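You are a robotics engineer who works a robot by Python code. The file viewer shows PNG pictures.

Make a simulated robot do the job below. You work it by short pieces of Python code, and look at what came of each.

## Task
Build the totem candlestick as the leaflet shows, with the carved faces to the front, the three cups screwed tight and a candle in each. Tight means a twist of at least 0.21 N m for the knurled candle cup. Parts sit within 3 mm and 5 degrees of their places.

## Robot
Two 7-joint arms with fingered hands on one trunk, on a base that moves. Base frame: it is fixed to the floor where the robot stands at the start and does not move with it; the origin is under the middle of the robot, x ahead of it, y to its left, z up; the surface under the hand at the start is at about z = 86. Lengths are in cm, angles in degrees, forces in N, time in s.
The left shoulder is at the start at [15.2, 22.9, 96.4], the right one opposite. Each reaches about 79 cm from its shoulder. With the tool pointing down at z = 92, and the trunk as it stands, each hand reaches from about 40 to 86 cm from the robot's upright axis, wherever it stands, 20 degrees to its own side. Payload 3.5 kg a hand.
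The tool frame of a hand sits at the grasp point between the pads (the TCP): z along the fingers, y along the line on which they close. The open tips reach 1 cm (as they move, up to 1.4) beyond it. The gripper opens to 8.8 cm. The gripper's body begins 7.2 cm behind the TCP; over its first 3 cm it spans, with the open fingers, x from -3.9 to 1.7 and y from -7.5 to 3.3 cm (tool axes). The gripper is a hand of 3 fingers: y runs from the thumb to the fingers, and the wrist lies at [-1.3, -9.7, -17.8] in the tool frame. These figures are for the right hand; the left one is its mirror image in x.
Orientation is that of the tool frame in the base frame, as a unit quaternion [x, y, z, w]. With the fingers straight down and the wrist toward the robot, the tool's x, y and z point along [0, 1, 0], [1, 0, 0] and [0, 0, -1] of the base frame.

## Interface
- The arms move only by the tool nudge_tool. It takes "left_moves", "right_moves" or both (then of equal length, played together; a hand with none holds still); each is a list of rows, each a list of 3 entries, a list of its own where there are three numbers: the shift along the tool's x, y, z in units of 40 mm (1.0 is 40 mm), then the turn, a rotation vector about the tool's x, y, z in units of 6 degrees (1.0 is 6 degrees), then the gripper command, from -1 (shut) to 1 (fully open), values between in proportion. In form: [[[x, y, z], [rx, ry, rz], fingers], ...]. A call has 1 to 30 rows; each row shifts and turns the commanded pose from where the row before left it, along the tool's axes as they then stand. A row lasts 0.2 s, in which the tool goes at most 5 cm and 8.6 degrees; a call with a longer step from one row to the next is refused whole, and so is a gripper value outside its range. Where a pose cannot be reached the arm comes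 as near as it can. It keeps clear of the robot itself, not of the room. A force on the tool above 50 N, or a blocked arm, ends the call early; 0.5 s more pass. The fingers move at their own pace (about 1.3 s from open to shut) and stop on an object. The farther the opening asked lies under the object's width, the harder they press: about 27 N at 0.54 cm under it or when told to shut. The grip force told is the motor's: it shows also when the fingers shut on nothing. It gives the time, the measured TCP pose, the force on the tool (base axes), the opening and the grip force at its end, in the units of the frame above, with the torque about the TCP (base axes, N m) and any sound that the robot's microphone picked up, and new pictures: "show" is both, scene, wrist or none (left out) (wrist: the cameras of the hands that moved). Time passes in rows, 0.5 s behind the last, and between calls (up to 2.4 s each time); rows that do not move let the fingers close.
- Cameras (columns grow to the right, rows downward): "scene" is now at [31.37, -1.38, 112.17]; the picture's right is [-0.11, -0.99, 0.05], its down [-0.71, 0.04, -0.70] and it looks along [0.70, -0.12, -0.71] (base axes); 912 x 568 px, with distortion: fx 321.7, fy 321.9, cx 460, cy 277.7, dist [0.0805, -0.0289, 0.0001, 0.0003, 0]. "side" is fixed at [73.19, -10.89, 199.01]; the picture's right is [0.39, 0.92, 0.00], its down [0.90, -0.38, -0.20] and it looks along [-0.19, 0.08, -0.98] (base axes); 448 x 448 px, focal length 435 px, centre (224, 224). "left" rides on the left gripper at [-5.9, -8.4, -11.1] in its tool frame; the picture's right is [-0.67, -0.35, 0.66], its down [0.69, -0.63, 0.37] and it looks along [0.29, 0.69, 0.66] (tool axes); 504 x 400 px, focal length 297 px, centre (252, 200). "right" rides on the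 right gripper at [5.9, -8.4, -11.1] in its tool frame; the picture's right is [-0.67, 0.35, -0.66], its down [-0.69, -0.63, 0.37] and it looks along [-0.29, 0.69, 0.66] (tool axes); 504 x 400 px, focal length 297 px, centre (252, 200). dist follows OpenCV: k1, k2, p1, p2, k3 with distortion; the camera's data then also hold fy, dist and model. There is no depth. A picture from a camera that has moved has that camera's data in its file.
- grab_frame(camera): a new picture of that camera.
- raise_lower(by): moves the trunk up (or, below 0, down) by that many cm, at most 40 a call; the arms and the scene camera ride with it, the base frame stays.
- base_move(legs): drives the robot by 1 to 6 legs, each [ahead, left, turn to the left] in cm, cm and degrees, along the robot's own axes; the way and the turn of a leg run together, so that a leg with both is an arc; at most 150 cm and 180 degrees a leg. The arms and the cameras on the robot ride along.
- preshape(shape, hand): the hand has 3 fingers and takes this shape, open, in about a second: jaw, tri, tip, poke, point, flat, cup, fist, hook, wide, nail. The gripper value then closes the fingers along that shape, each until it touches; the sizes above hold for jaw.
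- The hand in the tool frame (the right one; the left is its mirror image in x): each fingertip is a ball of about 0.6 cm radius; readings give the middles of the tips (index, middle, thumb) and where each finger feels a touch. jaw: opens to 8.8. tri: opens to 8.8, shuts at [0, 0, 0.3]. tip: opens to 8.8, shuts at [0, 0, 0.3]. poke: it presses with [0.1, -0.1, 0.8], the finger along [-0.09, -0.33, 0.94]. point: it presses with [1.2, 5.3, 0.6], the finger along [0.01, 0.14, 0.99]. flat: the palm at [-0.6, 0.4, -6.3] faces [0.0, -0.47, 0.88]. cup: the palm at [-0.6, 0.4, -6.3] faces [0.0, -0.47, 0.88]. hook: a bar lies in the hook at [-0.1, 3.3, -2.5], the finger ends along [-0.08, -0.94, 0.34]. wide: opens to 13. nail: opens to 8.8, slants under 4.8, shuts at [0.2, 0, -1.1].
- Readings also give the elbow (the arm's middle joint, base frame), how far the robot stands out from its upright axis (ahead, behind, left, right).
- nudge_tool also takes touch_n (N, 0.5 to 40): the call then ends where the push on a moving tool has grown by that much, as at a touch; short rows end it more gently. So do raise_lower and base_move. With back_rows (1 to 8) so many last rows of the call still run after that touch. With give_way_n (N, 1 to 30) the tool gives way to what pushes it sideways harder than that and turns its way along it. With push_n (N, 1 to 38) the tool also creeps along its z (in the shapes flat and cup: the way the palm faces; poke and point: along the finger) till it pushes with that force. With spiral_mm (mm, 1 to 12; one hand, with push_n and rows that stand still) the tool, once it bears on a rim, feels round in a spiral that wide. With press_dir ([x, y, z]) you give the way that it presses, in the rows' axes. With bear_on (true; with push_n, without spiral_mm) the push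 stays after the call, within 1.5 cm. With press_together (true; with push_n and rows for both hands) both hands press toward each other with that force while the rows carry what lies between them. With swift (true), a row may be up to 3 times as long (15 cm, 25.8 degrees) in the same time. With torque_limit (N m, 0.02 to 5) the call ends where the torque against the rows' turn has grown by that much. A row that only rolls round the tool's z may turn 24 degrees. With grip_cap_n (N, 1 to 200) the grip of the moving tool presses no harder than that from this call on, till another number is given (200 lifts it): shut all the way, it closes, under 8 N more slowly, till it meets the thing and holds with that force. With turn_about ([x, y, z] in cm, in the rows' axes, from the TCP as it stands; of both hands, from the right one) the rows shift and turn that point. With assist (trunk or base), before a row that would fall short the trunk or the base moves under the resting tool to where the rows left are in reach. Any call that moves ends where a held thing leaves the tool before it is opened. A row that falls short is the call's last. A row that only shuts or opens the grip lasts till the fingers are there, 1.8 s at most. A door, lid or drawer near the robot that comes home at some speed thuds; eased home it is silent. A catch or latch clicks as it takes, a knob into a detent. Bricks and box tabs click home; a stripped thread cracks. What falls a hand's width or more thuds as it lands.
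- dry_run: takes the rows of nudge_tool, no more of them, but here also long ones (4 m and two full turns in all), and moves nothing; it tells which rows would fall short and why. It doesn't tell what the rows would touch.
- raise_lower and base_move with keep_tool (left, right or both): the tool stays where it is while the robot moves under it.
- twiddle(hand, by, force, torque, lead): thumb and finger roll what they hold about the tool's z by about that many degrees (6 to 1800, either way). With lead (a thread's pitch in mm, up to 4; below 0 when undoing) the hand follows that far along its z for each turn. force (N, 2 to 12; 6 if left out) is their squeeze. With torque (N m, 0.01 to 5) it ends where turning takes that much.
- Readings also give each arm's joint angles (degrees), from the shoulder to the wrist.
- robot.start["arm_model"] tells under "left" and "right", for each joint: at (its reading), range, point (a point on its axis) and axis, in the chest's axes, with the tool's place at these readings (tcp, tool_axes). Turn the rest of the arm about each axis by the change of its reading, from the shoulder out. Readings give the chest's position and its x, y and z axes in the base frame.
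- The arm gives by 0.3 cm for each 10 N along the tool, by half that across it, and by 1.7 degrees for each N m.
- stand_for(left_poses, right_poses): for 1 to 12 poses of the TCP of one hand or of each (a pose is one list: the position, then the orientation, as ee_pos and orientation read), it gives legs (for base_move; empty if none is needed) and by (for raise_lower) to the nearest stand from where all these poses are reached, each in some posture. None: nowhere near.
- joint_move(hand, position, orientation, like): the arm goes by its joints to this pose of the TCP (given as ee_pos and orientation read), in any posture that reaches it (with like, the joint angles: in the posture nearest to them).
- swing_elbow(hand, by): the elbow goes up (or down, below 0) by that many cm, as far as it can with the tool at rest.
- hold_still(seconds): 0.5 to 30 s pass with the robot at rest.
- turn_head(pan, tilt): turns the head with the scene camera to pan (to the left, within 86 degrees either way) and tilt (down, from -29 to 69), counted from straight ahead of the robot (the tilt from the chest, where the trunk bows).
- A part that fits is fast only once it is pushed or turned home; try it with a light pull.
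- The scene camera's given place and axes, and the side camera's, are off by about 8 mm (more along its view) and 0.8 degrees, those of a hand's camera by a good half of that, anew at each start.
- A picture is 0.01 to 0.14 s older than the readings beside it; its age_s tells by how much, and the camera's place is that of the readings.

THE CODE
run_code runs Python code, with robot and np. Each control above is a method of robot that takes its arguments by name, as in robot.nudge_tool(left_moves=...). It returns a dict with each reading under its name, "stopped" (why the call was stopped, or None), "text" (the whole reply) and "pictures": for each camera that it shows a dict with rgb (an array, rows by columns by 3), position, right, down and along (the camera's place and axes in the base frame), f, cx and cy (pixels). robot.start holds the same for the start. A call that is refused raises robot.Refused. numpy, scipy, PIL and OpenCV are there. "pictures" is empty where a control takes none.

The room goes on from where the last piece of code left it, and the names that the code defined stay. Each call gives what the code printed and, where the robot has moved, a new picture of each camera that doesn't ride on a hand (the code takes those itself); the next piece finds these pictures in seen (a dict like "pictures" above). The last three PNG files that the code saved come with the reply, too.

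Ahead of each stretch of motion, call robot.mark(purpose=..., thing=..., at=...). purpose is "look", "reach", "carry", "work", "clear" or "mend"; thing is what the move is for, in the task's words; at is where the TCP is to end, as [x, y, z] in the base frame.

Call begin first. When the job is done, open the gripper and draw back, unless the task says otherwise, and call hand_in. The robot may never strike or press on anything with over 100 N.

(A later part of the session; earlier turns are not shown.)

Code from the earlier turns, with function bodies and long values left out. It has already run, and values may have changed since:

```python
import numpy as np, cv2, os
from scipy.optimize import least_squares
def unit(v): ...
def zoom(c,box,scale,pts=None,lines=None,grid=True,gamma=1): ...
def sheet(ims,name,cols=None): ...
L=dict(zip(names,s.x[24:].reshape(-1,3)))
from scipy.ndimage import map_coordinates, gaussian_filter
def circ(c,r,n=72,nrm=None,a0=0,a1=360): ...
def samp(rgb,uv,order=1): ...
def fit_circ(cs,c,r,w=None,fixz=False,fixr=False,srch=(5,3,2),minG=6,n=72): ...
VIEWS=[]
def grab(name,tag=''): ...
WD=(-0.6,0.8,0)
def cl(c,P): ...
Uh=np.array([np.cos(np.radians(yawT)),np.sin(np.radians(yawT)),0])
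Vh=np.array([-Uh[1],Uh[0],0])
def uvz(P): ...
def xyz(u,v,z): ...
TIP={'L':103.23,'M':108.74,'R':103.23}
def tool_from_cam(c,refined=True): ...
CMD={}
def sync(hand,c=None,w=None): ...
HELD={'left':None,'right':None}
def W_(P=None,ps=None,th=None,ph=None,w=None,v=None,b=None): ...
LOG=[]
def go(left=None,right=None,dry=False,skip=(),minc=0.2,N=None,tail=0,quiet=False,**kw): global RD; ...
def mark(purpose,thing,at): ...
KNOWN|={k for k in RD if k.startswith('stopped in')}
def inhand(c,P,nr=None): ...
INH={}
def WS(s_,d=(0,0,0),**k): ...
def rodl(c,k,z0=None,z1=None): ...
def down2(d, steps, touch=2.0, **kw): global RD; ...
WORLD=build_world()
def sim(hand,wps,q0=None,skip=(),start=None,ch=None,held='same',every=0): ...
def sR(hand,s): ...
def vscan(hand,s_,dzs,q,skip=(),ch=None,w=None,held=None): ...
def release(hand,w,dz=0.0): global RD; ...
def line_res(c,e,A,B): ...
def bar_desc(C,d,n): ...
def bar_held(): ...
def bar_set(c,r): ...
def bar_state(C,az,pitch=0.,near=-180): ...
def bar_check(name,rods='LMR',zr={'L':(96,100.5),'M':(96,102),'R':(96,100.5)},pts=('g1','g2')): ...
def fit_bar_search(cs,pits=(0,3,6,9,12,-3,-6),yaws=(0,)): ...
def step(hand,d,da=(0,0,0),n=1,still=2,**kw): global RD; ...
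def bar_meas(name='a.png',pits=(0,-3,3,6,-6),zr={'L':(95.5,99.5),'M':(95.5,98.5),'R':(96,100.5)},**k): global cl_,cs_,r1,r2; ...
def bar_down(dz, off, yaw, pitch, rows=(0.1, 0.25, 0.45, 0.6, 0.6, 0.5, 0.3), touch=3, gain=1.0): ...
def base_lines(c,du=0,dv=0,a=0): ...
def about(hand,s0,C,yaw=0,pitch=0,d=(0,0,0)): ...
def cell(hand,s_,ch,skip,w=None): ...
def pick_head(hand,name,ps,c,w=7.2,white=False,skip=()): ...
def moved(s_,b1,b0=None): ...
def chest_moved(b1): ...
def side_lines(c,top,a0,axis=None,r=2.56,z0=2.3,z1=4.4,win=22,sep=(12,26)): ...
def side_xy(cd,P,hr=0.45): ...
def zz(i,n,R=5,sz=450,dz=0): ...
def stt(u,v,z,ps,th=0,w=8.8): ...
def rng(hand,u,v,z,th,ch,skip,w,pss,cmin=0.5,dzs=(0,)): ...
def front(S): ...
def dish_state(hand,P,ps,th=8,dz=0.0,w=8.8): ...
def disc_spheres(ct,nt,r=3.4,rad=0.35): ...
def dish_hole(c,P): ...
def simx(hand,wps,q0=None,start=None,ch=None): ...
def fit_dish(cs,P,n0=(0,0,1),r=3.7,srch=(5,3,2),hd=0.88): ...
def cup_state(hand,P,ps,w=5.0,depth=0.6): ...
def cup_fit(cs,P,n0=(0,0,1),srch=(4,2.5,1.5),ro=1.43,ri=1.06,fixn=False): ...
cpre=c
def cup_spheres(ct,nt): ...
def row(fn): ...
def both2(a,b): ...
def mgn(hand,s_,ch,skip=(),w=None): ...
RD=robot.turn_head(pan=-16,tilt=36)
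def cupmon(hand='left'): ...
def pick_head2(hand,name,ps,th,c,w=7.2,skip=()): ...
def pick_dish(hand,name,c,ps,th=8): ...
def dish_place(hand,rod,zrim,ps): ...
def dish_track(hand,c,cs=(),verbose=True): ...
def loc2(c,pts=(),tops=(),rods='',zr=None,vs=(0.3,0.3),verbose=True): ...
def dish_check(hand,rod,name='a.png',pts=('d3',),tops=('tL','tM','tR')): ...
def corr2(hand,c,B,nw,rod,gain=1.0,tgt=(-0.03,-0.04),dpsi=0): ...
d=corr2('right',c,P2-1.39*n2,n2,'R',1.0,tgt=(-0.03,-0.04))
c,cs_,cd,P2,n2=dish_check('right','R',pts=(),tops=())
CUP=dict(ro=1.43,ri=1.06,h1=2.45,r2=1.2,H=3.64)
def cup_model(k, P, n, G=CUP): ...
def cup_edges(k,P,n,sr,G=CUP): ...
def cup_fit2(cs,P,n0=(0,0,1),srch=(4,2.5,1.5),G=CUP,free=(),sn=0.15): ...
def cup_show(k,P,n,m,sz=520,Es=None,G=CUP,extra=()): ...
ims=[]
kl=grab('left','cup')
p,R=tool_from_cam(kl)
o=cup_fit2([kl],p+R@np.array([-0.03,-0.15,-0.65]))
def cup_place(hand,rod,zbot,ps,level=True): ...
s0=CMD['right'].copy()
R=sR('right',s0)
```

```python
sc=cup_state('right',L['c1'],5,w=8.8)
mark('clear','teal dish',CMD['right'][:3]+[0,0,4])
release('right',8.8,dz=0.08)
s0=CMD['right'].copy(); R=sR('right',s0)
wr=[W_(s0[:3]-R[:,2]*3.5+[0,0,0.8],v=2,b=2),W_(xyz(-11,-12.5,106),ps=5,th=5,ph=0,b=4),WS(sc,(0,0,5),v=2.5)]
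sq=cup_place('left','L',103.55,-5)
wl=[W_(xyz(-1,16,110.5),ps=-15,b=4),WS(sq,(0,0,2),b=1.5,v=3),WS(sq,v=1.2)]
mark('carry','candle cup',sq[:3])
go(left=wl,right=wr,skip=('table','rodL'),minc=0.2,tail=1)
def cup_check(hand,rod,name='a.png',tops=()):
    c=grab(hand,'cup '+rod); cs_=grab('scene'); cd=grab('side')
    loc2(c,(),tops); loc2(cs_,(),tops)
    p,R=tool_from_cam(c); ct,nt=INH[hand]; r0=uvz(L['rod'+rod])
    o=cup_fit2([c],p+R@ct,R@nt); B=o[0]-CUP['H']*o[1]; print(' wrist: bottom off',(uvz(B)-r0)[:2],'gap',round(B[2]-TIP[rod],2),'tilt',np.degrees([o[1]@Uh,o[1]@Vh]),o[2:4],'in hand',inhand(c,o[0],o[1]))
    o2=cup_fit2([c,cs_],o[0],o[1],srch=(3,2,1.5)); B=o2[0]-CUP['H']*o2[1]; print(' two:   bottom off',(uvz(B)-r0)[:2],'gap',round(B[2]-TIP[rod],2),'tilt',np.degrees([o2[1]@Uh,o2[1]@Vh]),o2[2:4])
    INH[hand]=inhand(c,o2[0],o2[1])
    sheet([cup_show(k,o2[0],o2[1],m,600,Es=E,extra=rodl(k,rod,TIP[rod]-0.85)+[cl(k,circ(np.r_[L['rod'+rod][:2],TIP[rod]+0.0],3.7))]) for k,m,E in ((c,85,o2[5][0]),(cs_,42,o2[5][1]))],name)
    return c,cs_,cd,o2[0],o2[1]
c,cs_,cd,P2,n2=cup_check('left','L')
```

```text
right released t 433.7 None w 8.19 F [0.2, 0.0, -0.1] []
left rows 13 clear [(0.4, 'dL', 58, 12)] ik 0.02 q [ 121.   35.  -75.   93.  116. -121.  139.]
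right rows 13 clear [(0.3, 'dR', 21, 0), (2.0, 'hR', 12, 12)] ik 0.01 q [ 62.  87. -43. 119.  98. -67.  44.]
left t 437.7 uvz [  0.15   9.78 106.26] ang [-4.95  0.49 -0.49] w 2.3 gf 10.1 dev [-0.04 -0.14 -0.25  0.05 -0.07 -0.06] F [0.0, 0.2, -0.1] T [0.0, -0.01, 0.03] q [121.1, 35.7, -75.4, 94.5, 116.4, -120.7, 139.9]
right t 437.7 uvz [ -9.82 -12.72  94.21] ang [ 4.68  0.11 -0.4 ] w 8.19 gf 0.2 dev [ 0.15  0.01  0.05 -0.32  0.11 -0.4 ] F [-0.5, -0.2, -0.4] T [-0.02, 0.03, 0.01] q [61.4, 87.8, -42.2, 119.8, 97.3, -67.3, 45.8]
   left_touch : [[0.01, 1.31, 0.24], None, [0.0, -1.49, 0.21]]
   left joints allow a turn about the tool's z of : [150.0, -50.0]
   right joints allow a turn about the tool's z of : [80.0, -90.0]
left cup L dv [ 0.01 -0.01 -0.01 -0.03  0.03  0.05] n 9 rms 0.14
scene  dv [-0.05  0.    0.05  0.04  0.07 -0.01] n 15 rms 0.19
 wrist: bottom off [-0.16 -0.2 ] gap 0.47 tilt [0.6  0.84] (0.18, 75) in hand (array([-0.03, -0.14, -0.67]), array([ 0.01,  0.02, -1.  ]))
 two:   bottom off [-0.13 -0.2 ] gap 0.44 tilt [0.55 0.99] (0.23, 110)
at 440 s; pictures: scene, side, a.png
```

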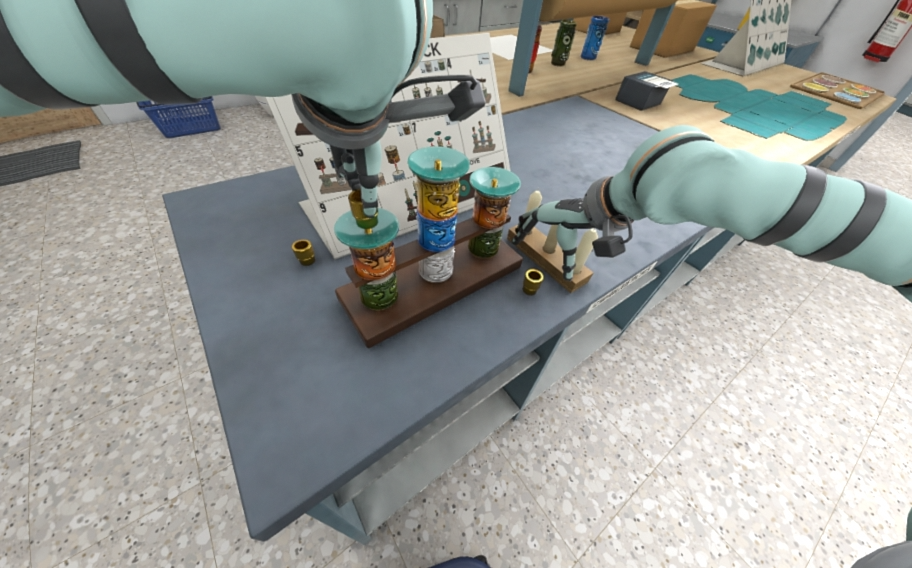

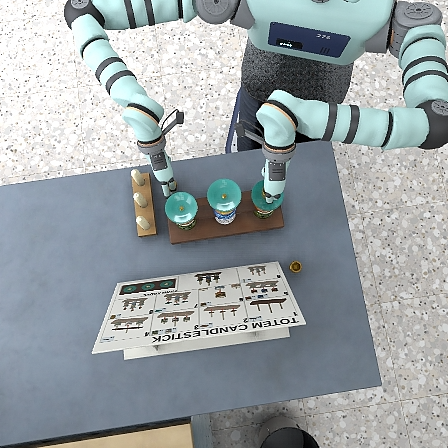

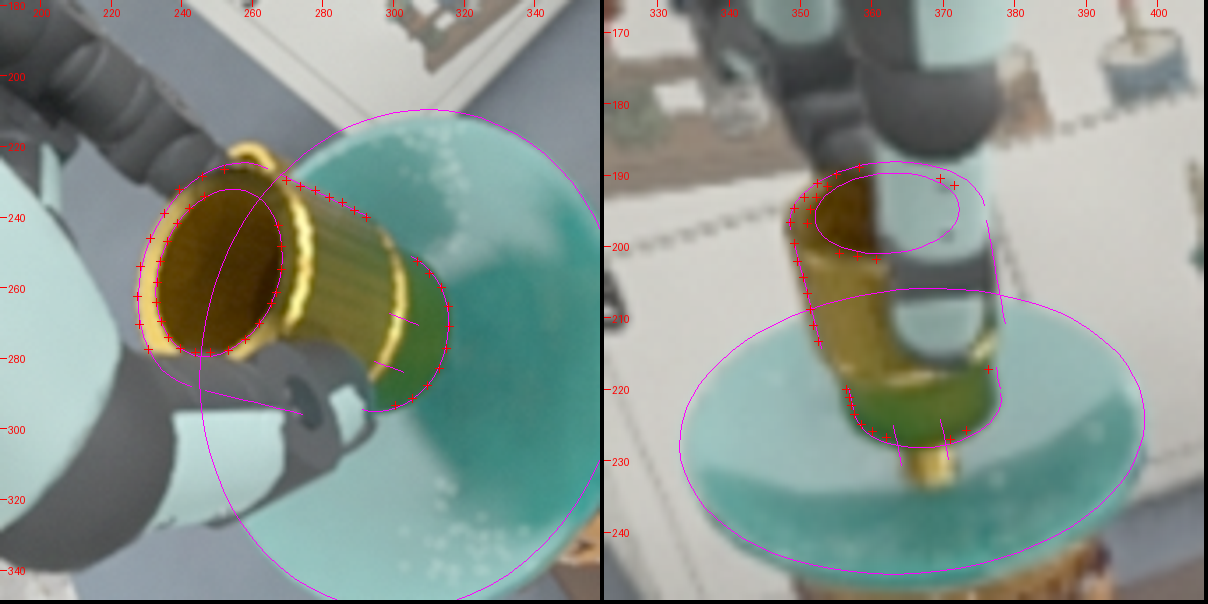

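```python
def brass_centroid(k,P,m):
    u=k.proj(P); g=np.arange(-m,m+0.01,0.25); X,Y=np.meshgrid(u[0]+g,u[1]+g); I=samp(k.rgb,np.stack([X,Y],-1)); b=I[...,0]-I[...,2]; b=np.clip(b-np.median(b[0]),0,None); b=np.clip(b/np.percentile(b,97),0,1); b[b<0.25]=0
    return np.array([(X*b).sum()/b.sum(),(Y*b).sum()/b.sum()])
sides=[v for v in VIEWS if v.name=='side']
for rod in 'LMR':
    P=np.r_[L['rod'+rod][:2],TIP[rod]-0.3]
    for k in sides[-3:]:
        u=brass_centroid(k,P,4); print(rod,'overhead',(uvz(k.onz(u,P[2]))-uvz(P))[:2])
scs=[v for v in VIEWS if v.name=='scene' and hasattr(v,'dv')]
for rod in 'LMR':
    P=np.r_[L['rod'+rod][:2],TIP[rod]-0.45]
    for k in scs[-3:]:
        if rod=='L' and k is scs[-1]: P=P-[0,0,0.3]
        u=brass_centroid(k,P,6); d=k.ray(u[None])[0]; v=unit(np.r_[(P-k.p)[:2],0]); t=np.array([-v[1],v[0],0]); X=k.p+d*(((P-k.p)@v)/(d@v)); print(rod,'scene lateral',round((X-P)@t,3),'dir',np.round([t@Uh,t@Vh],2),'dz',round(X[2]-P[2],2))
kr=grab('right'); loc2(kr,(),())
sheet([zoom(kr,(0,0,504,400),1.6)],'a.png')
```

```text
L overhead [ 0.08 -0.11]
L overhead [ 0.07 -0.11]
L overhead [-0.2  -0.44]
M overhead [ 0.08 -0.11]
M overhead [ 0.07 -0.1 ]
M overhead [ 0.09 -0.11]
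R overhead [-0.37 -0.27]
R overhead [0.03 0.01]
R overhead [0.03 0.  ]
L scene lateral -0.018 dir [0.33 0.94] dz -0.09
L scene lateral -0.028 dir [0.33 0.94] dz -0.1
L scene lateral -0.118 dir [0.32 0.95] dz -0.15
M scene lateral -0.007 dir [0.56 0.83] dz -0.08
M scene lateral -0.018 dir [0.56 0.83] dz -0.08
M scene lateral -0.027 dir [0.56 0.83] dz -0.06
R scene lateral -0.046 dir [0.71 0.7 ] dz -0.53
R scene lateral -0.055 dir [0.71 0.7 ] dz -0.03
R scene lateral -0.036 dir [0.71 0.71] dz -0.06
right  dv [-0.14 -0.07 -0.11 -0.05  0.02 -0.  ] n 9 rms 0.18
at 442 s; pictures: a.png
```

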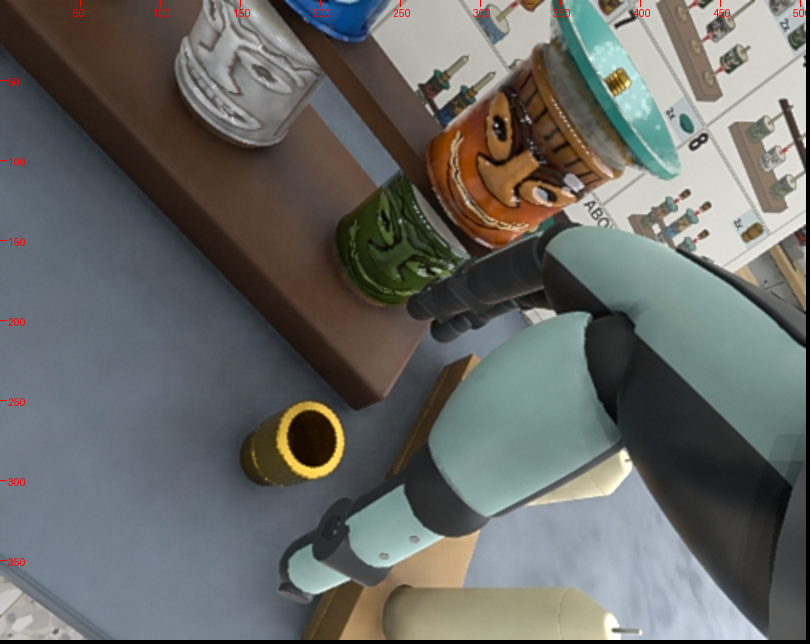

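```python
d=corr2('left',c,P2-CUP['H']*n2,n2,'L',0.8,tgt=(0.0,-0.07)); d[2]=-0.22
down2({'left':tuple(d)},[0.4,0.4,0.2],touch=2.0)
c,cs_,cd,P2,n2=cup_check('left','L')
```

```text
corr uv 0.11206331872326727 0.0846511054161944 [ 0.   -0.01 -0.83 -0.37]
t 444.6 stop: None
left z 106.02 dev [ 0.1  -0.21 -0.27  0.12 -0.02  0.03] F [-0.1, -0.7, -0.9] T [0.02, 0.02, 0.02] w 2.27 gf 10.2
   left_touch : [[-0.02, 1.34, 0.27], None, [0.05, -1.5, 0.18]]
left cup L dv [-0.07  0.03 -0.06  0.06  0.06  0.02] n 9 rms 0.18
scene  dv [-0.04  0.03  0.02  0.02  0.05 -0.04] n 17 rms 0.31
 wrist: bottom off [ 0.06 -0.07] gap 0.22 tilt [0.11 0.05] (0.15, 69) in hand (array([-0.02, -0.15, -0.67]), array([ 0.01,  0.02, -1.  ]))
 two:   bottom off [ 0.08 -0.07] gap 0.2 tilt [-0.02  0.25] (0.2, 104)
at 447 s; pictures: scene, side, a.png
```

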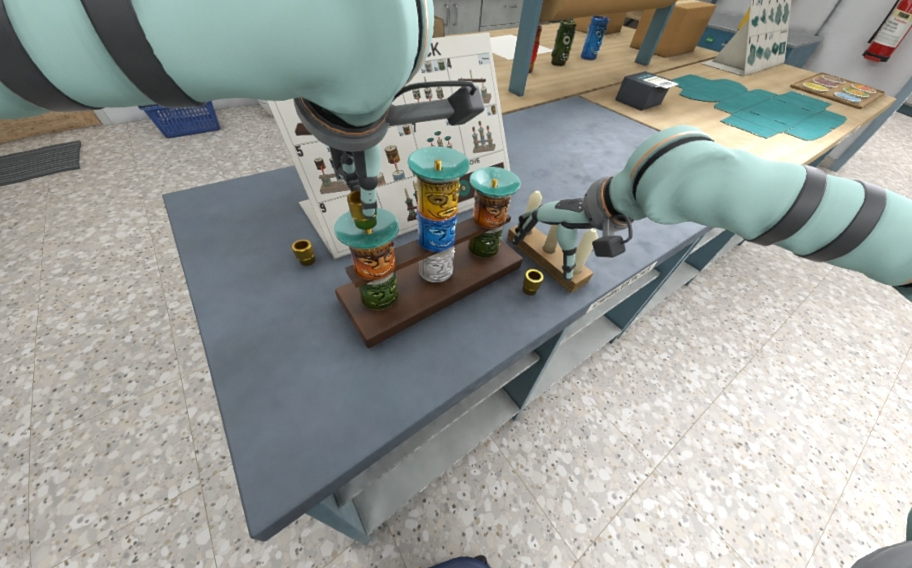

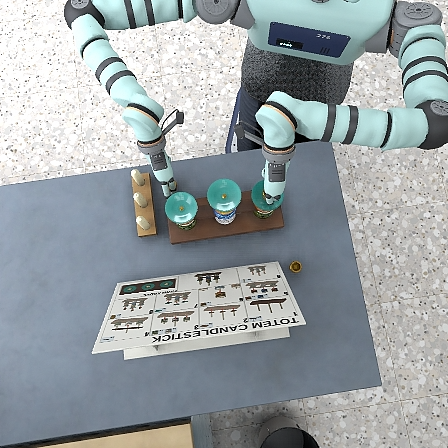

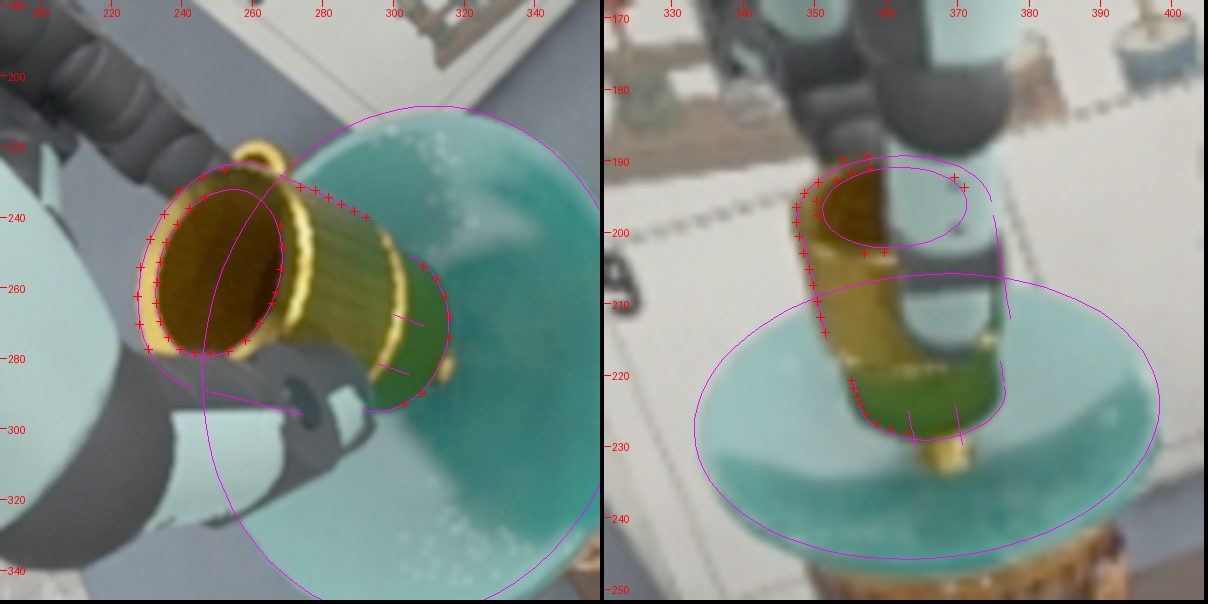

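```python
def fit_rim(cs,P,r=3.68,srch=(5,3,2),fixn=True):
    # silhouette of the dish: far half is the top edge, near half the outer edge a little lower
    P=np.array(P,float)
    def model(k,P):
        v=unit(np.r_[(k.p-P)[:2],0]); a=np.linspace(0,2*np.pi,120,endpoint=False); t=np.array([-v[1],v[0],0])
        return P+r*(np.outer(np.cos(a),v)+np.outer(np.sin(a),t))-np.outer(np.clip(np.cos(a)*3+0.5,0,1),[0,0,RIMT])
    for sr in srch:
        O=[]
        for k in cs:
            uv=k.proj(model(k,P)); t=np.roll(uv,-1,0)-np.roll(uv,1,0); nn=np.stack([t[:,1],-t[:,0]],1); nn/=np.linalg.norm(nn,axis=1,keepdims=True)
            if np.mean(np.sum((uv-uv.mean(0))*nn,1))<0: nn=-nn
            s=np.arange(-sr-1,sr+1.01,0.125); I=gaussian_filter(samp(k.rgb,uv[:,None,:]+s[None,:,None]*nn[:,None,:]),(0,4,0),mode='nearest')+10
            g=-np.gradient(200*(I[...,1]-I[...,0])/(I[...,1]+I[...,0]),0.125,axis=1); g[:,:8]=0; g[:,-8:]=0; j=g.argmax(1); O.append((uv+s[j][:,None]*nn,nn,(g.max(1)>3)&(j>8)&(j<len(s)-9)))
        f=lambda x:np.concatenate([np.sum((k.proj(model(k,x))-e)*nn,1)[ok] for k,(e,nn,ok) in zip(cs,O)])
        s_=least_squares(f,P,loss='cauchy',f_scale=0.3); P=s_.x
    return P,round(float(np.median(np.abs(s_.fun))),2),[int(o[2].sum()) for o in O],[k.proj(model(k,P)) for k in cs],O
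RIMT=0.2
P0=np.r_[L['rodL'][:2],102.85]
for cs in ([c],[cs_],[c,cs_],[c,cs_,cd]):
    o=fit_rim(cs,P0); print([k.name for k in cs],uvz(o[0]),o[1:3])
o=fit_rim([c,cs_],P0)
ims=[]
for k,m,ln,(e,nn,ok) in zip((c,cs_),(95,42),o[3],o[4]):
    u=k.proj(P0); ims.append(zoom(k,(u[0]-m,u[1]-m,u[0]+m,u[1]+m),330/m,lines=[ln,cl(k,circ(o[0]-[0,0,0.88],0.445)),cl(k,circ(o[0]-[0,0,0.88],0.37))],pts=e[ok][::3],gamma=0.8))
sheet(ims,'a.png')
# check of the method on dishes that rested on the counter
for tag in ('d1 hover','d2 hover','d3 hover2'):
    k=[v for v in VIEWS if v.tag==tag][-1]; n=tag[:2]; print(tag,uvz(fit_rim([k],L[n])[0]),uvz(fit_dish([k],L[n])[0]))
for rod,z in (('M',108.4),('R',102.85),('L',102.85)):
    for k in scs[-3:-1]: 
        o_=fit_rim([k,sides[-2]],np.r_[L['rod'+rod][:2],z]); print(rod,uvz(o_[0]),o_[1:3])
```

```text
['left'] [ -0.24   9.95 103.01] (0.48, [86])
['scene'] [  0.05   9.94 102.7 ] (0.13, [113])
['left', 'scene'] [ -0.21   9.98 102.91] (0.27, [79, 105])
['left', 'scene', 'side'] [ -0.2    9.98 102.9 ] (0.37, [77, 107, 102])
d1 hover [-1.9  25.47 87.26] [-2.04 25.42 87.43]
d2 hover [  2.64 -32.01  87.05] [  2.34 -32.04  87.5 ]
d3 hover2 [ 9.26 23.7  87.35] [ 9.18 23.74 87.54]
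M [ -0.12   0.02 108.37] (0.26, [116, 120])
M [ -0.13   0.01 108.36] (0.26, [115, 120])
R [ -0.27  -9.82 102.58] (0.43, [32, 103])
R [ -0.09  -9.77 103.17] (0.44, [86, 103])
L [ -0.13  10.02 102.84] (0.25, [118, 120])
L [ -0.14  10.02 102.83] (0.25, [118, 120])
at 447 s; pictures: a.png
```

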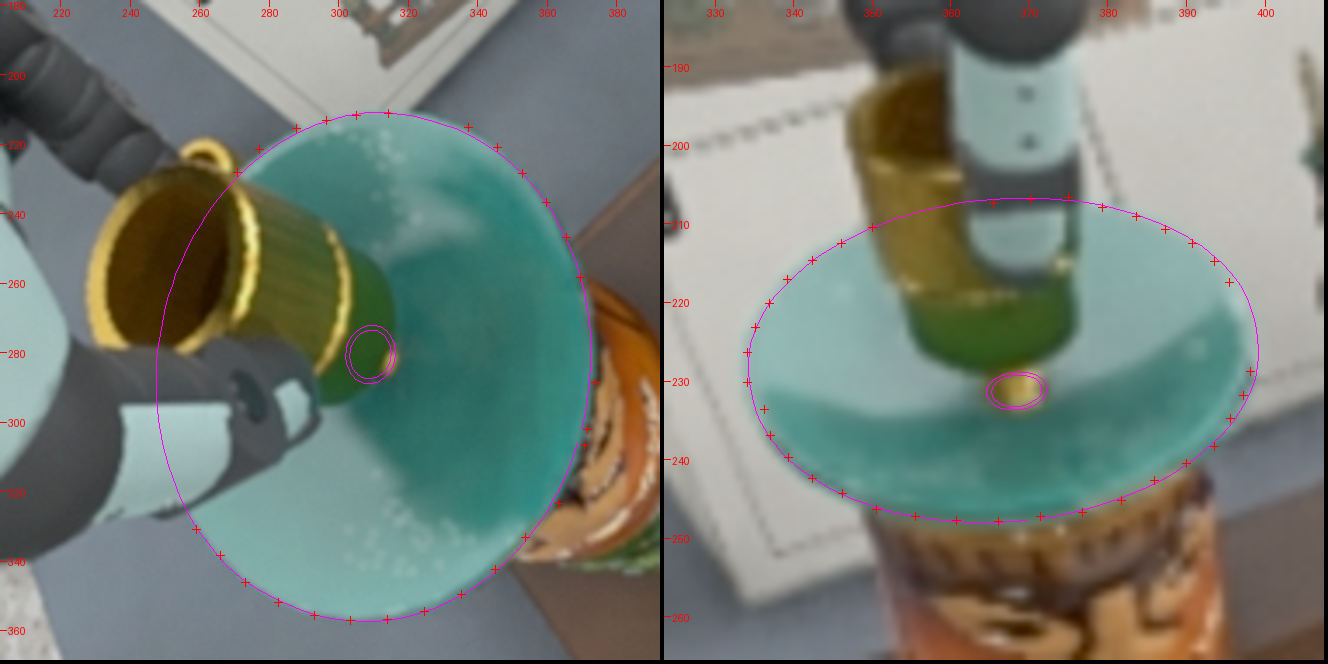

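```python
def lat_dir(k,P): v=unit(np.r_[(P-k.p)[:2],0]); return np.array([-v[1],v[0],0])
def rel_cup(cs,P,n,zrim,verbose=True):
    A=[];b=[]; B=P-CUP['H']*n
    for k in cs:
        oc=cup_fit2([k],P,n,srch=(2,1.5),sn=0.15 if k.name!='scene' else 0.01); Bk=oc[0]-CUP['H']*oc[1]
        D=fit_rim([k],np.r_[B[:2],zrim])[0]; t=lat_dir(k,B)
        # sideways offsets at the distance of the cup
        ang=lambda X:((X-k.p)@t)/np.linalg.norm((X-k.p)[:2]); o=(ang(Bk)-ang(D))*np.linalg.norm((B-k.p)[:2])
        if verbose: print(' ',k.name,'dir',np.round([t@Uh,t@Vh],2),'cup-dish %.3f'%o,'cup %.3f dish %.3f'%((Bk-L['rodL'])@t,(D-L['rodL'])@t))
        A.append([t@Uh,t@Vh]); b.append(o)
    return np.linalg.lstsq(np.array(A),np.array(b),rcond=None)[0]
print(rel_cup([c,cs_],P2,n2,102.85))
# the rod itself in the scene picture
for z in (102.0,102.1,102.2):
    Pz=np.r_[L['rodL'][:2],z]; t=lat_dir(cs_,Pz); vv=np.array([t[1],-t[0],0]); s=np.arange(-0.9,0.91,0.02); I=samp(cs_.rgb,cs_.proj(Pz+np.outer(s,t)-0.2*vv)); b=I[:,0]-I[:,2]; b=b-np.median(np.r_[b[:10],b[-10:]]); m=b>0.4*b.max(); print(z,'rod lateral',round((s[m].min()+s[m].max())/2,3),'width',round(s[m].max()-s[m].min(),2))
# dish against rod tip, from the overhead picture before the hand came
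k=sides[-2]; print('overhead dish',uvz(fit_circ([k],np.r_[L['rodL'][:2],102.85],3.7,w=WD,fixz=True)[0]))
kk=[v for v in VIEWS if v.tag=='dish M'][-1]
u=k.proj(np.r_[L['rodL'][:2],102.9])
sheet([zoom(k,(u[0]-8,u[1]-8,u[0]+9,u[1]+9),30,lines=[cl(k,circ(np.r_[L['rodL'][:2],102.9],0.37)),cl(k,circ(np.r_[L['rodL'][:2],102.0],0.445))]),zoom(c,(290,260,330,300),13,gamma=0.7),zoom(cs_,(350,212,385,245),15)],'a.png')
```

```text
left dir [-0.52  0.85] cup-dish -0.168 cup -0.089 dish 0.075
  scene dir [0.32 0.95] cup-dish 0.055 cup 0.021 dish -0.036
[ 0.27 -0.03]
102.0 rod lateral -0.07 width 0.78
102.1 rod lateral -0.08 width 0.8
102.2 rod lateral -0.07 width 0.82
overhead dish [ -0.12   9.96 102.85]
at 447 s; pictures: a.png
```

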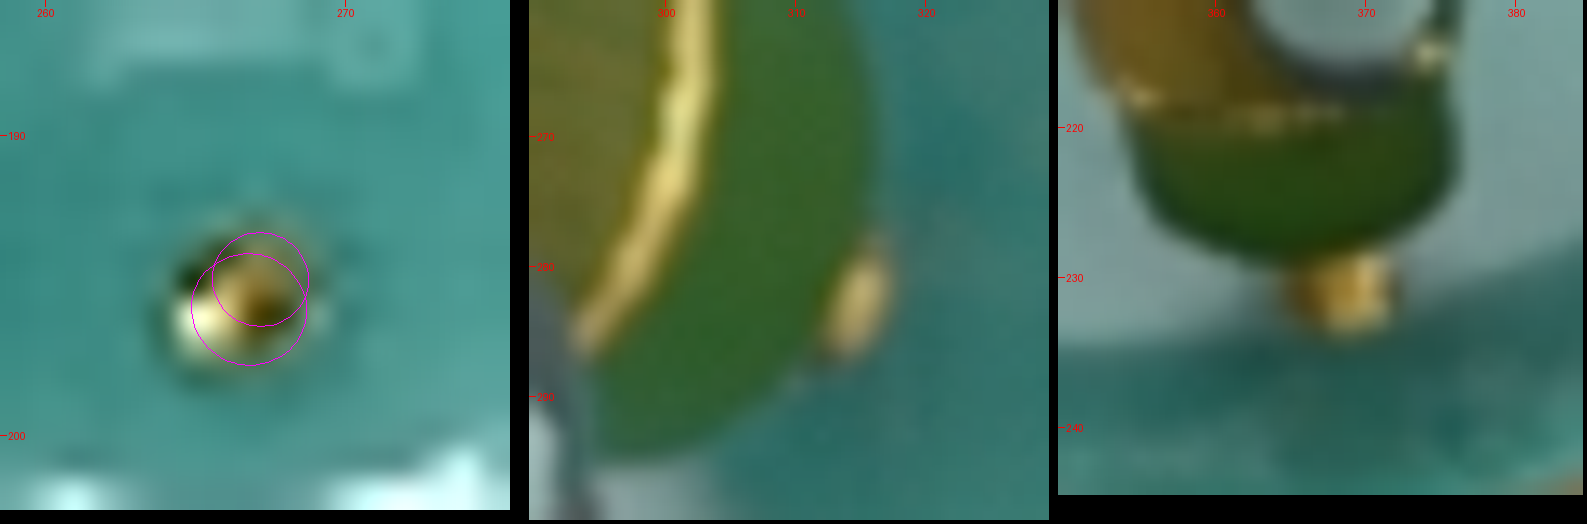

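```python
d=-0.18*Uh+0.01*Vh
step('left',(d[0],d[1],-0.03),n=1,still=1)
c,cs_,cd,P2,n2=cup_check('left','L')
print(rel_cup([c,cs_],P2,n2,102.85))
def rod_lat(k,rod,z):
    Pz=np.r_[L['rod'+rod][:2],z]; t=lat_dir(k,Pz); vv=np.array([t[1],-t[0],0]); s=np.arange(-0.9,0.91,0.02); I=samp(k.rgb,k.proj(Pz+np.outer(s,t)-0.2*vv)); b=I[:,0]-I[:,2]; b=b-np.median(np.r_[b[:10],b[-10:]]); m=b>0.4*b.max(); return round((s[m].min()+s[m].max())/2,3),round(s[m].max()-s[m].min(),2)
print(rod_lat(cs_,'L',102.0))
```

```text
t 449.4 None F uvz [-0.56 -1.07 -1.1 ] uvz [  0.09   9.87 106.19] [-4.89 -0.23 -0.87] w 2.26
left cup L dv [ 0.   -0.01  0.06 -0.01 -0.05  0.  ] n 9 rms 0.34
scene  dv [-0.06  0.02  0.03  0.03  0.05 -0.02] n 16 rms 0.42
 wrist: bottom off [-0.2  -0.09] gap 0.25 tilt [-0.01  0.09] (0.17, 74) in hand (array([-0.01, -0.15, -0.67]), array([ 0.01,  0.01, -1.  ]))
 two:   bottom off [-0.18 -0.09] gap 0.23 tilt [-0.08  0.35] (0.18, 117)
  left dir [-0.52  0.85] cup-dish -0.057 cup 0.027 dish 0.084
  scene dir [0.33 0.95] cup-dish -0.035 cup -0.067 dish -0.034
[ 0.03 -0.05]
(np.float64(-0.07), np.float64(0.82))
at 451 s; pictures: scene, side, a.png
```

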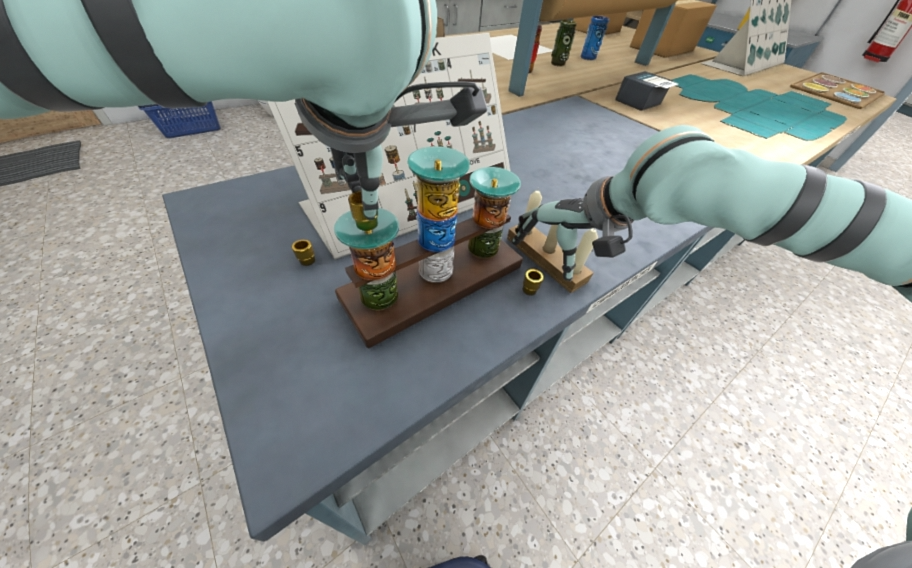

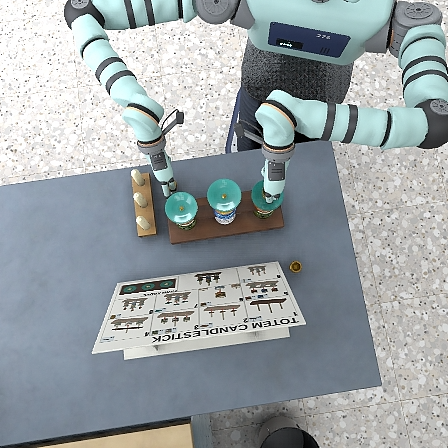

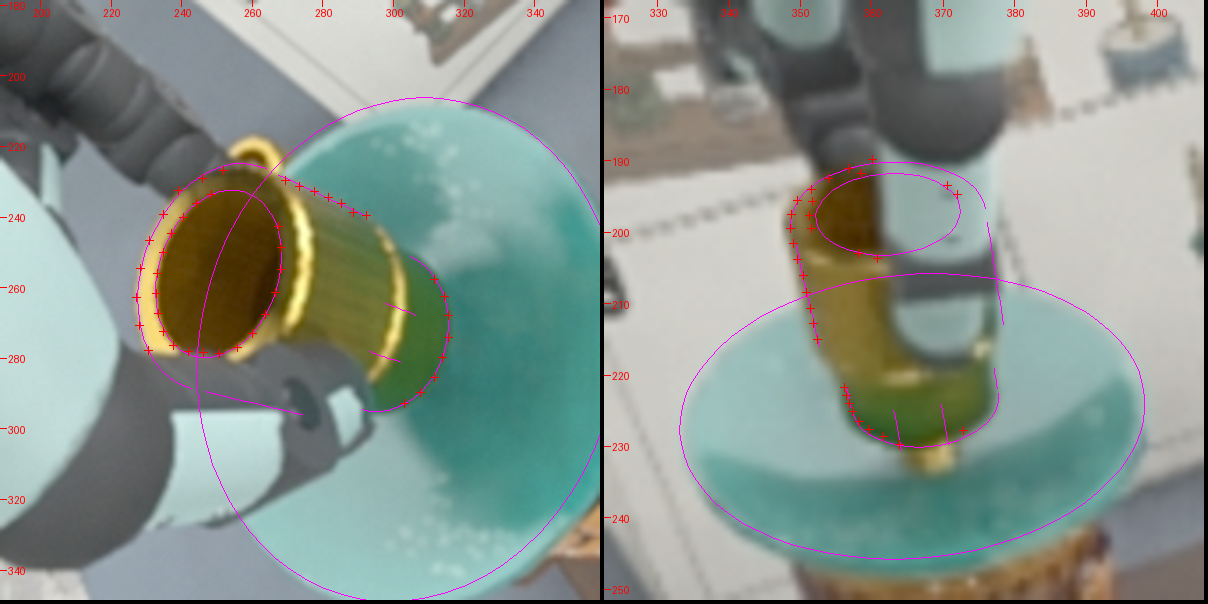

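```python
d=0.03*Uh+0.03*Vh
mark('carry','candle cup',CMD['left'][:3]+[0,0,-0.5])
down2({'left':(d[0],d[1],-1.0)},[0.1]*10,touch=2.5)
print([ (k,RD[k]) for k in RD if k not in KNOWN])
c,cs_,cd,P2,n2=cup_check('left','L')
print(rel_cup([c,cs_],P2,n2,102.85))
```

```text
t 454.0 stop: stopped in row 7 (left hand): the force on the tool changed by as much as was asked; the commanded pose now lies on the row's line, as far along as the tool got
left z 105.55 dev [ 0.07  0.04  0.    0.12  0.04 -0.06] F [-0.2, -1.4, -1.0] T [0.0, 0.02, -0.03] w 2.27 gf 9.8
   left_touch : [[0.03, 1.33, 0.32], None, [0.0, -1.5, 0.22]]
[('left_touch', [[0.03, 1.33, 0.32], None, [0.0, -1.5, 0.22]]), ("left joints allow a turn about the tool's z of", [150.0, -50.0]), ('stopped in row 7 (left hand)', "the force on the tool changed by as much as was asked; the commanded pose now lies on the row's line, as far along as the tool got")]
left cup L dv [-0.04  0.05  0.07 -0.04  0.    0.06] n 7 rms 0.16
scene  dv [-0.04 -0.01 -0.03  0.03  0.   -0.05] n 14 rms 0.47
 wrist: bottom off [-0.13 -0.03] gap -0.32 tilt [ 0.18 -0.41] (0.17, 77) in hand (array([-0.07, -0.14, -0.66]), array([-0.  ,  0.02, -1.  ]))
 two:   bottom off [-0.14 -0.04] gap -0.31 tilt [ 0.12 -0.31] (0.18, 129)
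  left dir [-0.52  0.85] cup-dish -0.030 cup 0.046 dish 0.076
  scene dir [0.32 0.95] cup-dish -0.047 cup -0.097 dish -0.050
[-0.01 -0.04]
at 456 s; pictures: scene, side, a.png
```

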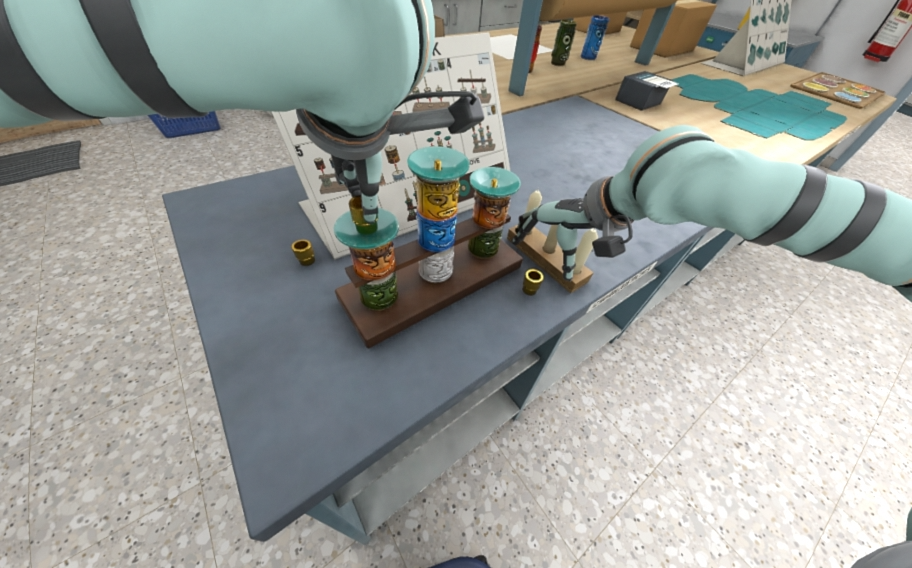

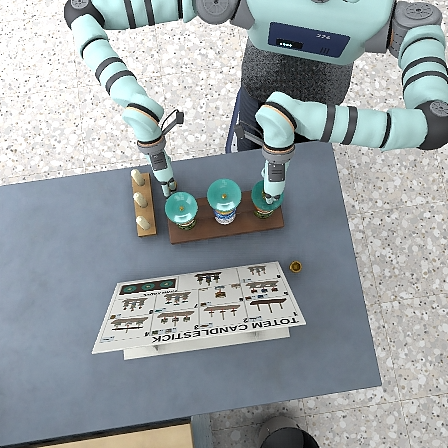

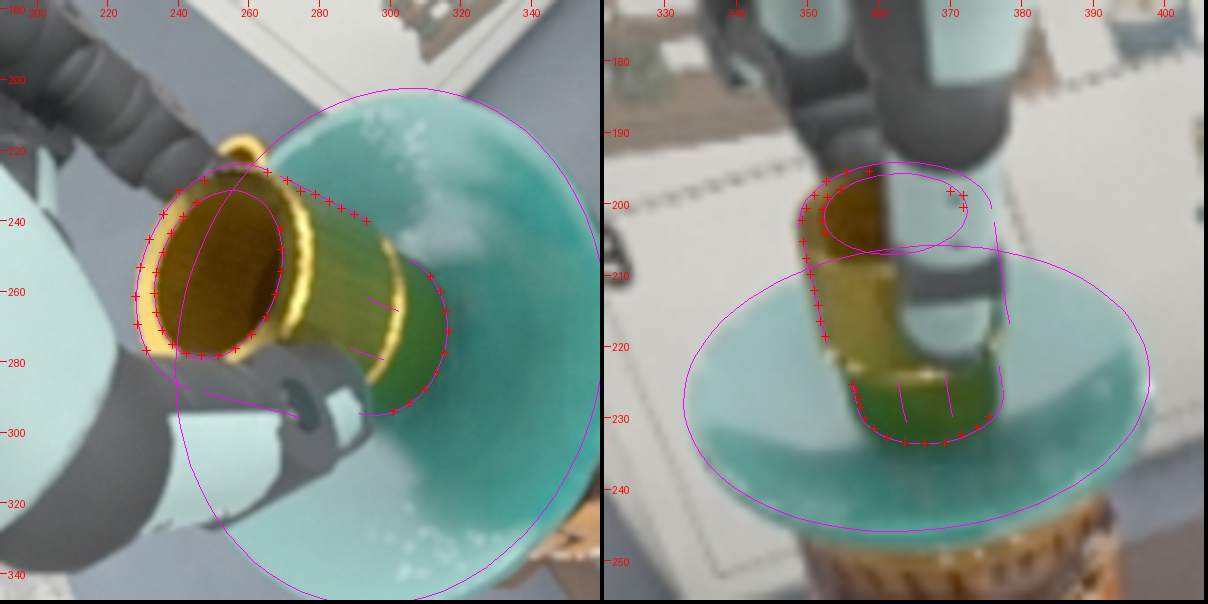

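```python
def wrist_turn(hand,deg,per=10,pre=2,post=0,g=-1.0,**kw):
    global RD
    ct,nt=INH[hand]; ax=-unit(nt); n=int(np.ceil(abs(deg)/per)); rv=(ax*deg/n/6).tolist()
    rows=[[[0,0,0],[0,0,0],g]]*pre+[[[0,0,0],rv,g]]*n+[[[0,0,0],[0,0,0],g]]*post
    about_=(ct+ax*(0.3-ct[2])).tolist()
    RD=robot.nudge_tool(**{hand+'_moves':rows},turn_about=about_,**kw); LOG.append(RD['text'])
    CMD[hand][3]-=deg; sync(hand,w=CMD[hand][6])
    print('t',RD['clock'],'stop:',RD['stopped'],'uvz',uvz(CMD[hand][:3]),CMD[hand][3:6],'F',RD[hand+'_wrist_force'],'T',RD[hand+'_wrist_torque'],'w',RD[hand+'_gripper_width'])
    print([(k,RD[k]) for k in RD if k not in KNOWN])
mark('work','candle cup',CMD['left'][:3])
wrist_turn('left',70,push_n=3,torque_limit=0.12)
c,cs_,cd,P2,n2=cup_check('left','L')
print(rel_cup([c,cs_],P2,n2,102.85))
```

```text
t 459.0 stop: None uvz [  0.05   9.84 105.41] [-75.26  -0.23  -0.57] F [-1.8, 1.2, 1.2] T [-0.02, 0.01, 0.0] w 2.12
[('left_touch', [[0.02, 1.24, 0.29], None, [-0.01, -1.65, 0.32]]), ("left joints allow a turn about the tool's z of", [80.0, -120.0])]
left cup L dv [ 0.17  0.01  0.02 -0.02  0.02  0.05] n 7 rms 1.27
scene  dv [-0.08  0.05  0.03  0.02  0.03 -0.03] n 22 rms 0.15
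 wrist: bottom off [-0.01  0.08] gap -0.41 tilt [-0.13 -0.49] (0.25, 70) in hand (array([-0.03, -0.17, -0.66]), array([-0.  ,  0.02, -1.  ]))
 two:   bottom off [0.03 0.11] gap -0.43 tilt [-0.56 -1.26] (0.21, 167)
  left dir [0.62 0.79] cup-dish 0.104 cup 0.053 dish -0.048
  scene dir [0.32 0.95] cup-dish 0.134 cup 0.108 dish -0.026
[-0.02  0.15]
at 461 s; pictures: scene, side, a.png
```

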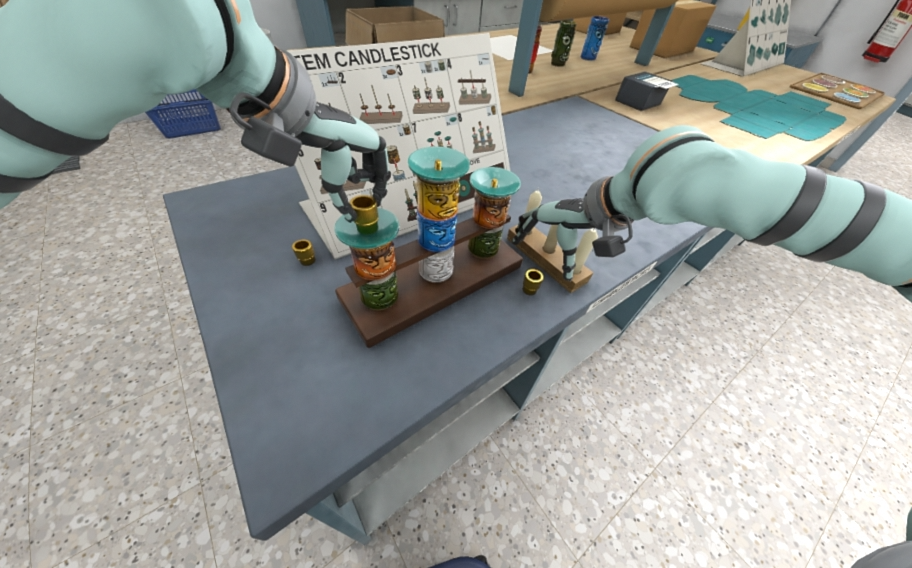

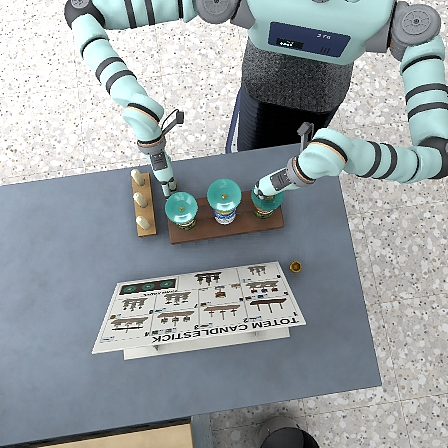

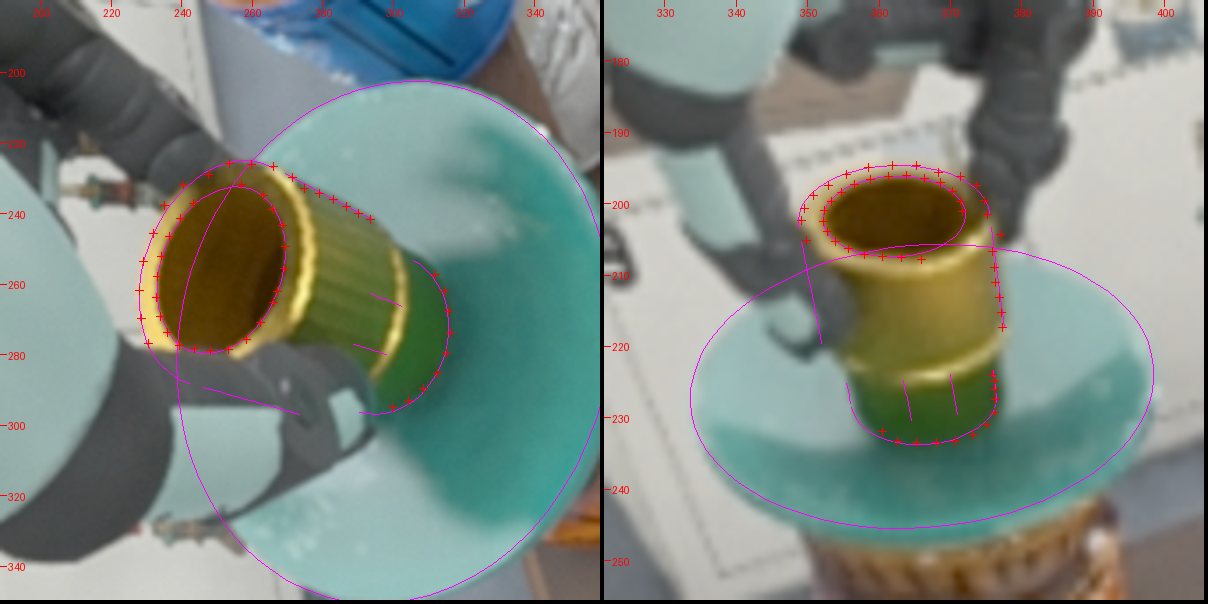

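```python
def twid(hand,by,**kw):
    global RD
    t0=RD['clock']; RD=robot.twiddle(hand=hand,by=by,**kw); LOG.append(RD['text']); sync(hand,w=RD[hand+'_gripper_width'])
    print('t',t0,'->',RD['clock'],'stop:',RD['stopped'],'uvz',uvz(CMD[hand][:3]),CMD[hand][3:6],'F',RD[hand+'_wrist_force'],'T',RD[hand+'_wrist_torque'],'w',RD[hand+'_gripper_width'],RD[hand+'_fingertips'])
    print([(k,RD[k]) for k in RD if k not in KNOWN])
B_before=P2.copy()
twid('left',720,force=6,torque=0.1,lead=1.25)
print(RD['text'][-700:])
c,cs_,cd,P2,n2=cup_check('left','L')
```

```text
t 459.0 -> 506.8 stop: None uvz [  0.17   9.71 105.16] [-75.14  -0.11  -0.57] F [0.1, 0.0, 0.3] T [-0.02, 0.01, -0.03] w 3.09 [[-0.03, 2.1, 0.32], [0.74, -0.18, -4.16], [0.11, -2.42, 0.3]]
[('fingers rolled', 720.0), ('strokes', 22)]
 94.22]
right_orientation: [0.763, 0.646, 0.003, 0.002]
right_wrist_force: [0.4, 0.3, 0.2]
right_wrist_torque: [0.05, 0.0, -0.01]
right_gripper_width: 8.19
right_gripper_force: 0.1
right_shape: jaw
right_fingertips: [[0.48, 4.75, 0.33], [-0.88, 5.02, 0.33], [-0.07, -5.05, 0.07]]
right_joint angles: [61.4, 87.9, -42.2, 119.8, 97.3, -67.2, 45.7]
right_elbow: [-0.19, -14.77, 111.18]
trunk travel left (down, up): [-17.2, 28.3]
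robot x, y, heading: [11.86, 39.32, -35.1]
stands out: [57.6, 24.8, 38.1, 58.2]
chest position: [14.7, 37.47, 109.02]
chest axes: [[0.8013, -0.5589, -0.2134], [0.5723, 0.8201, 0.0011], [0.1744, -0.123, 0.977]]
head pan, tilt: [-15.9, 35.9]
fingers rolled: 720.0
strokes: 22
left cup L dv [ 0.07 -0.08 -0.07  0.01  0.02  0.  ] n 9 rms 0.33
scene  dv [-0.07  0.04  0.02  0.02  0.04 -0.03] n 21 rms 0.14
code245:9: RuntimeWarning: invalid value encountered in arccos
  at=np.arccos(G['ro']/D); out.append(('top',ring(G['ro'],0.04,np.linspace(at,2*np.pi-at,26)),False))
 wrist: bottom off [-0.03  0.06] gap -0.73 tilt [-0.03  0.01] (0.2, 77) in hand (array([-0.11, -0.26, -0.71]), array([ 0.  ,  0.01, -1.  ]))
 two:   bottom off [-0.    0.08] gap -0.75 tilt [-0.35 -0.5 ] (0.28, 164)
at 509 s; pictures: scene, side, a.png
```

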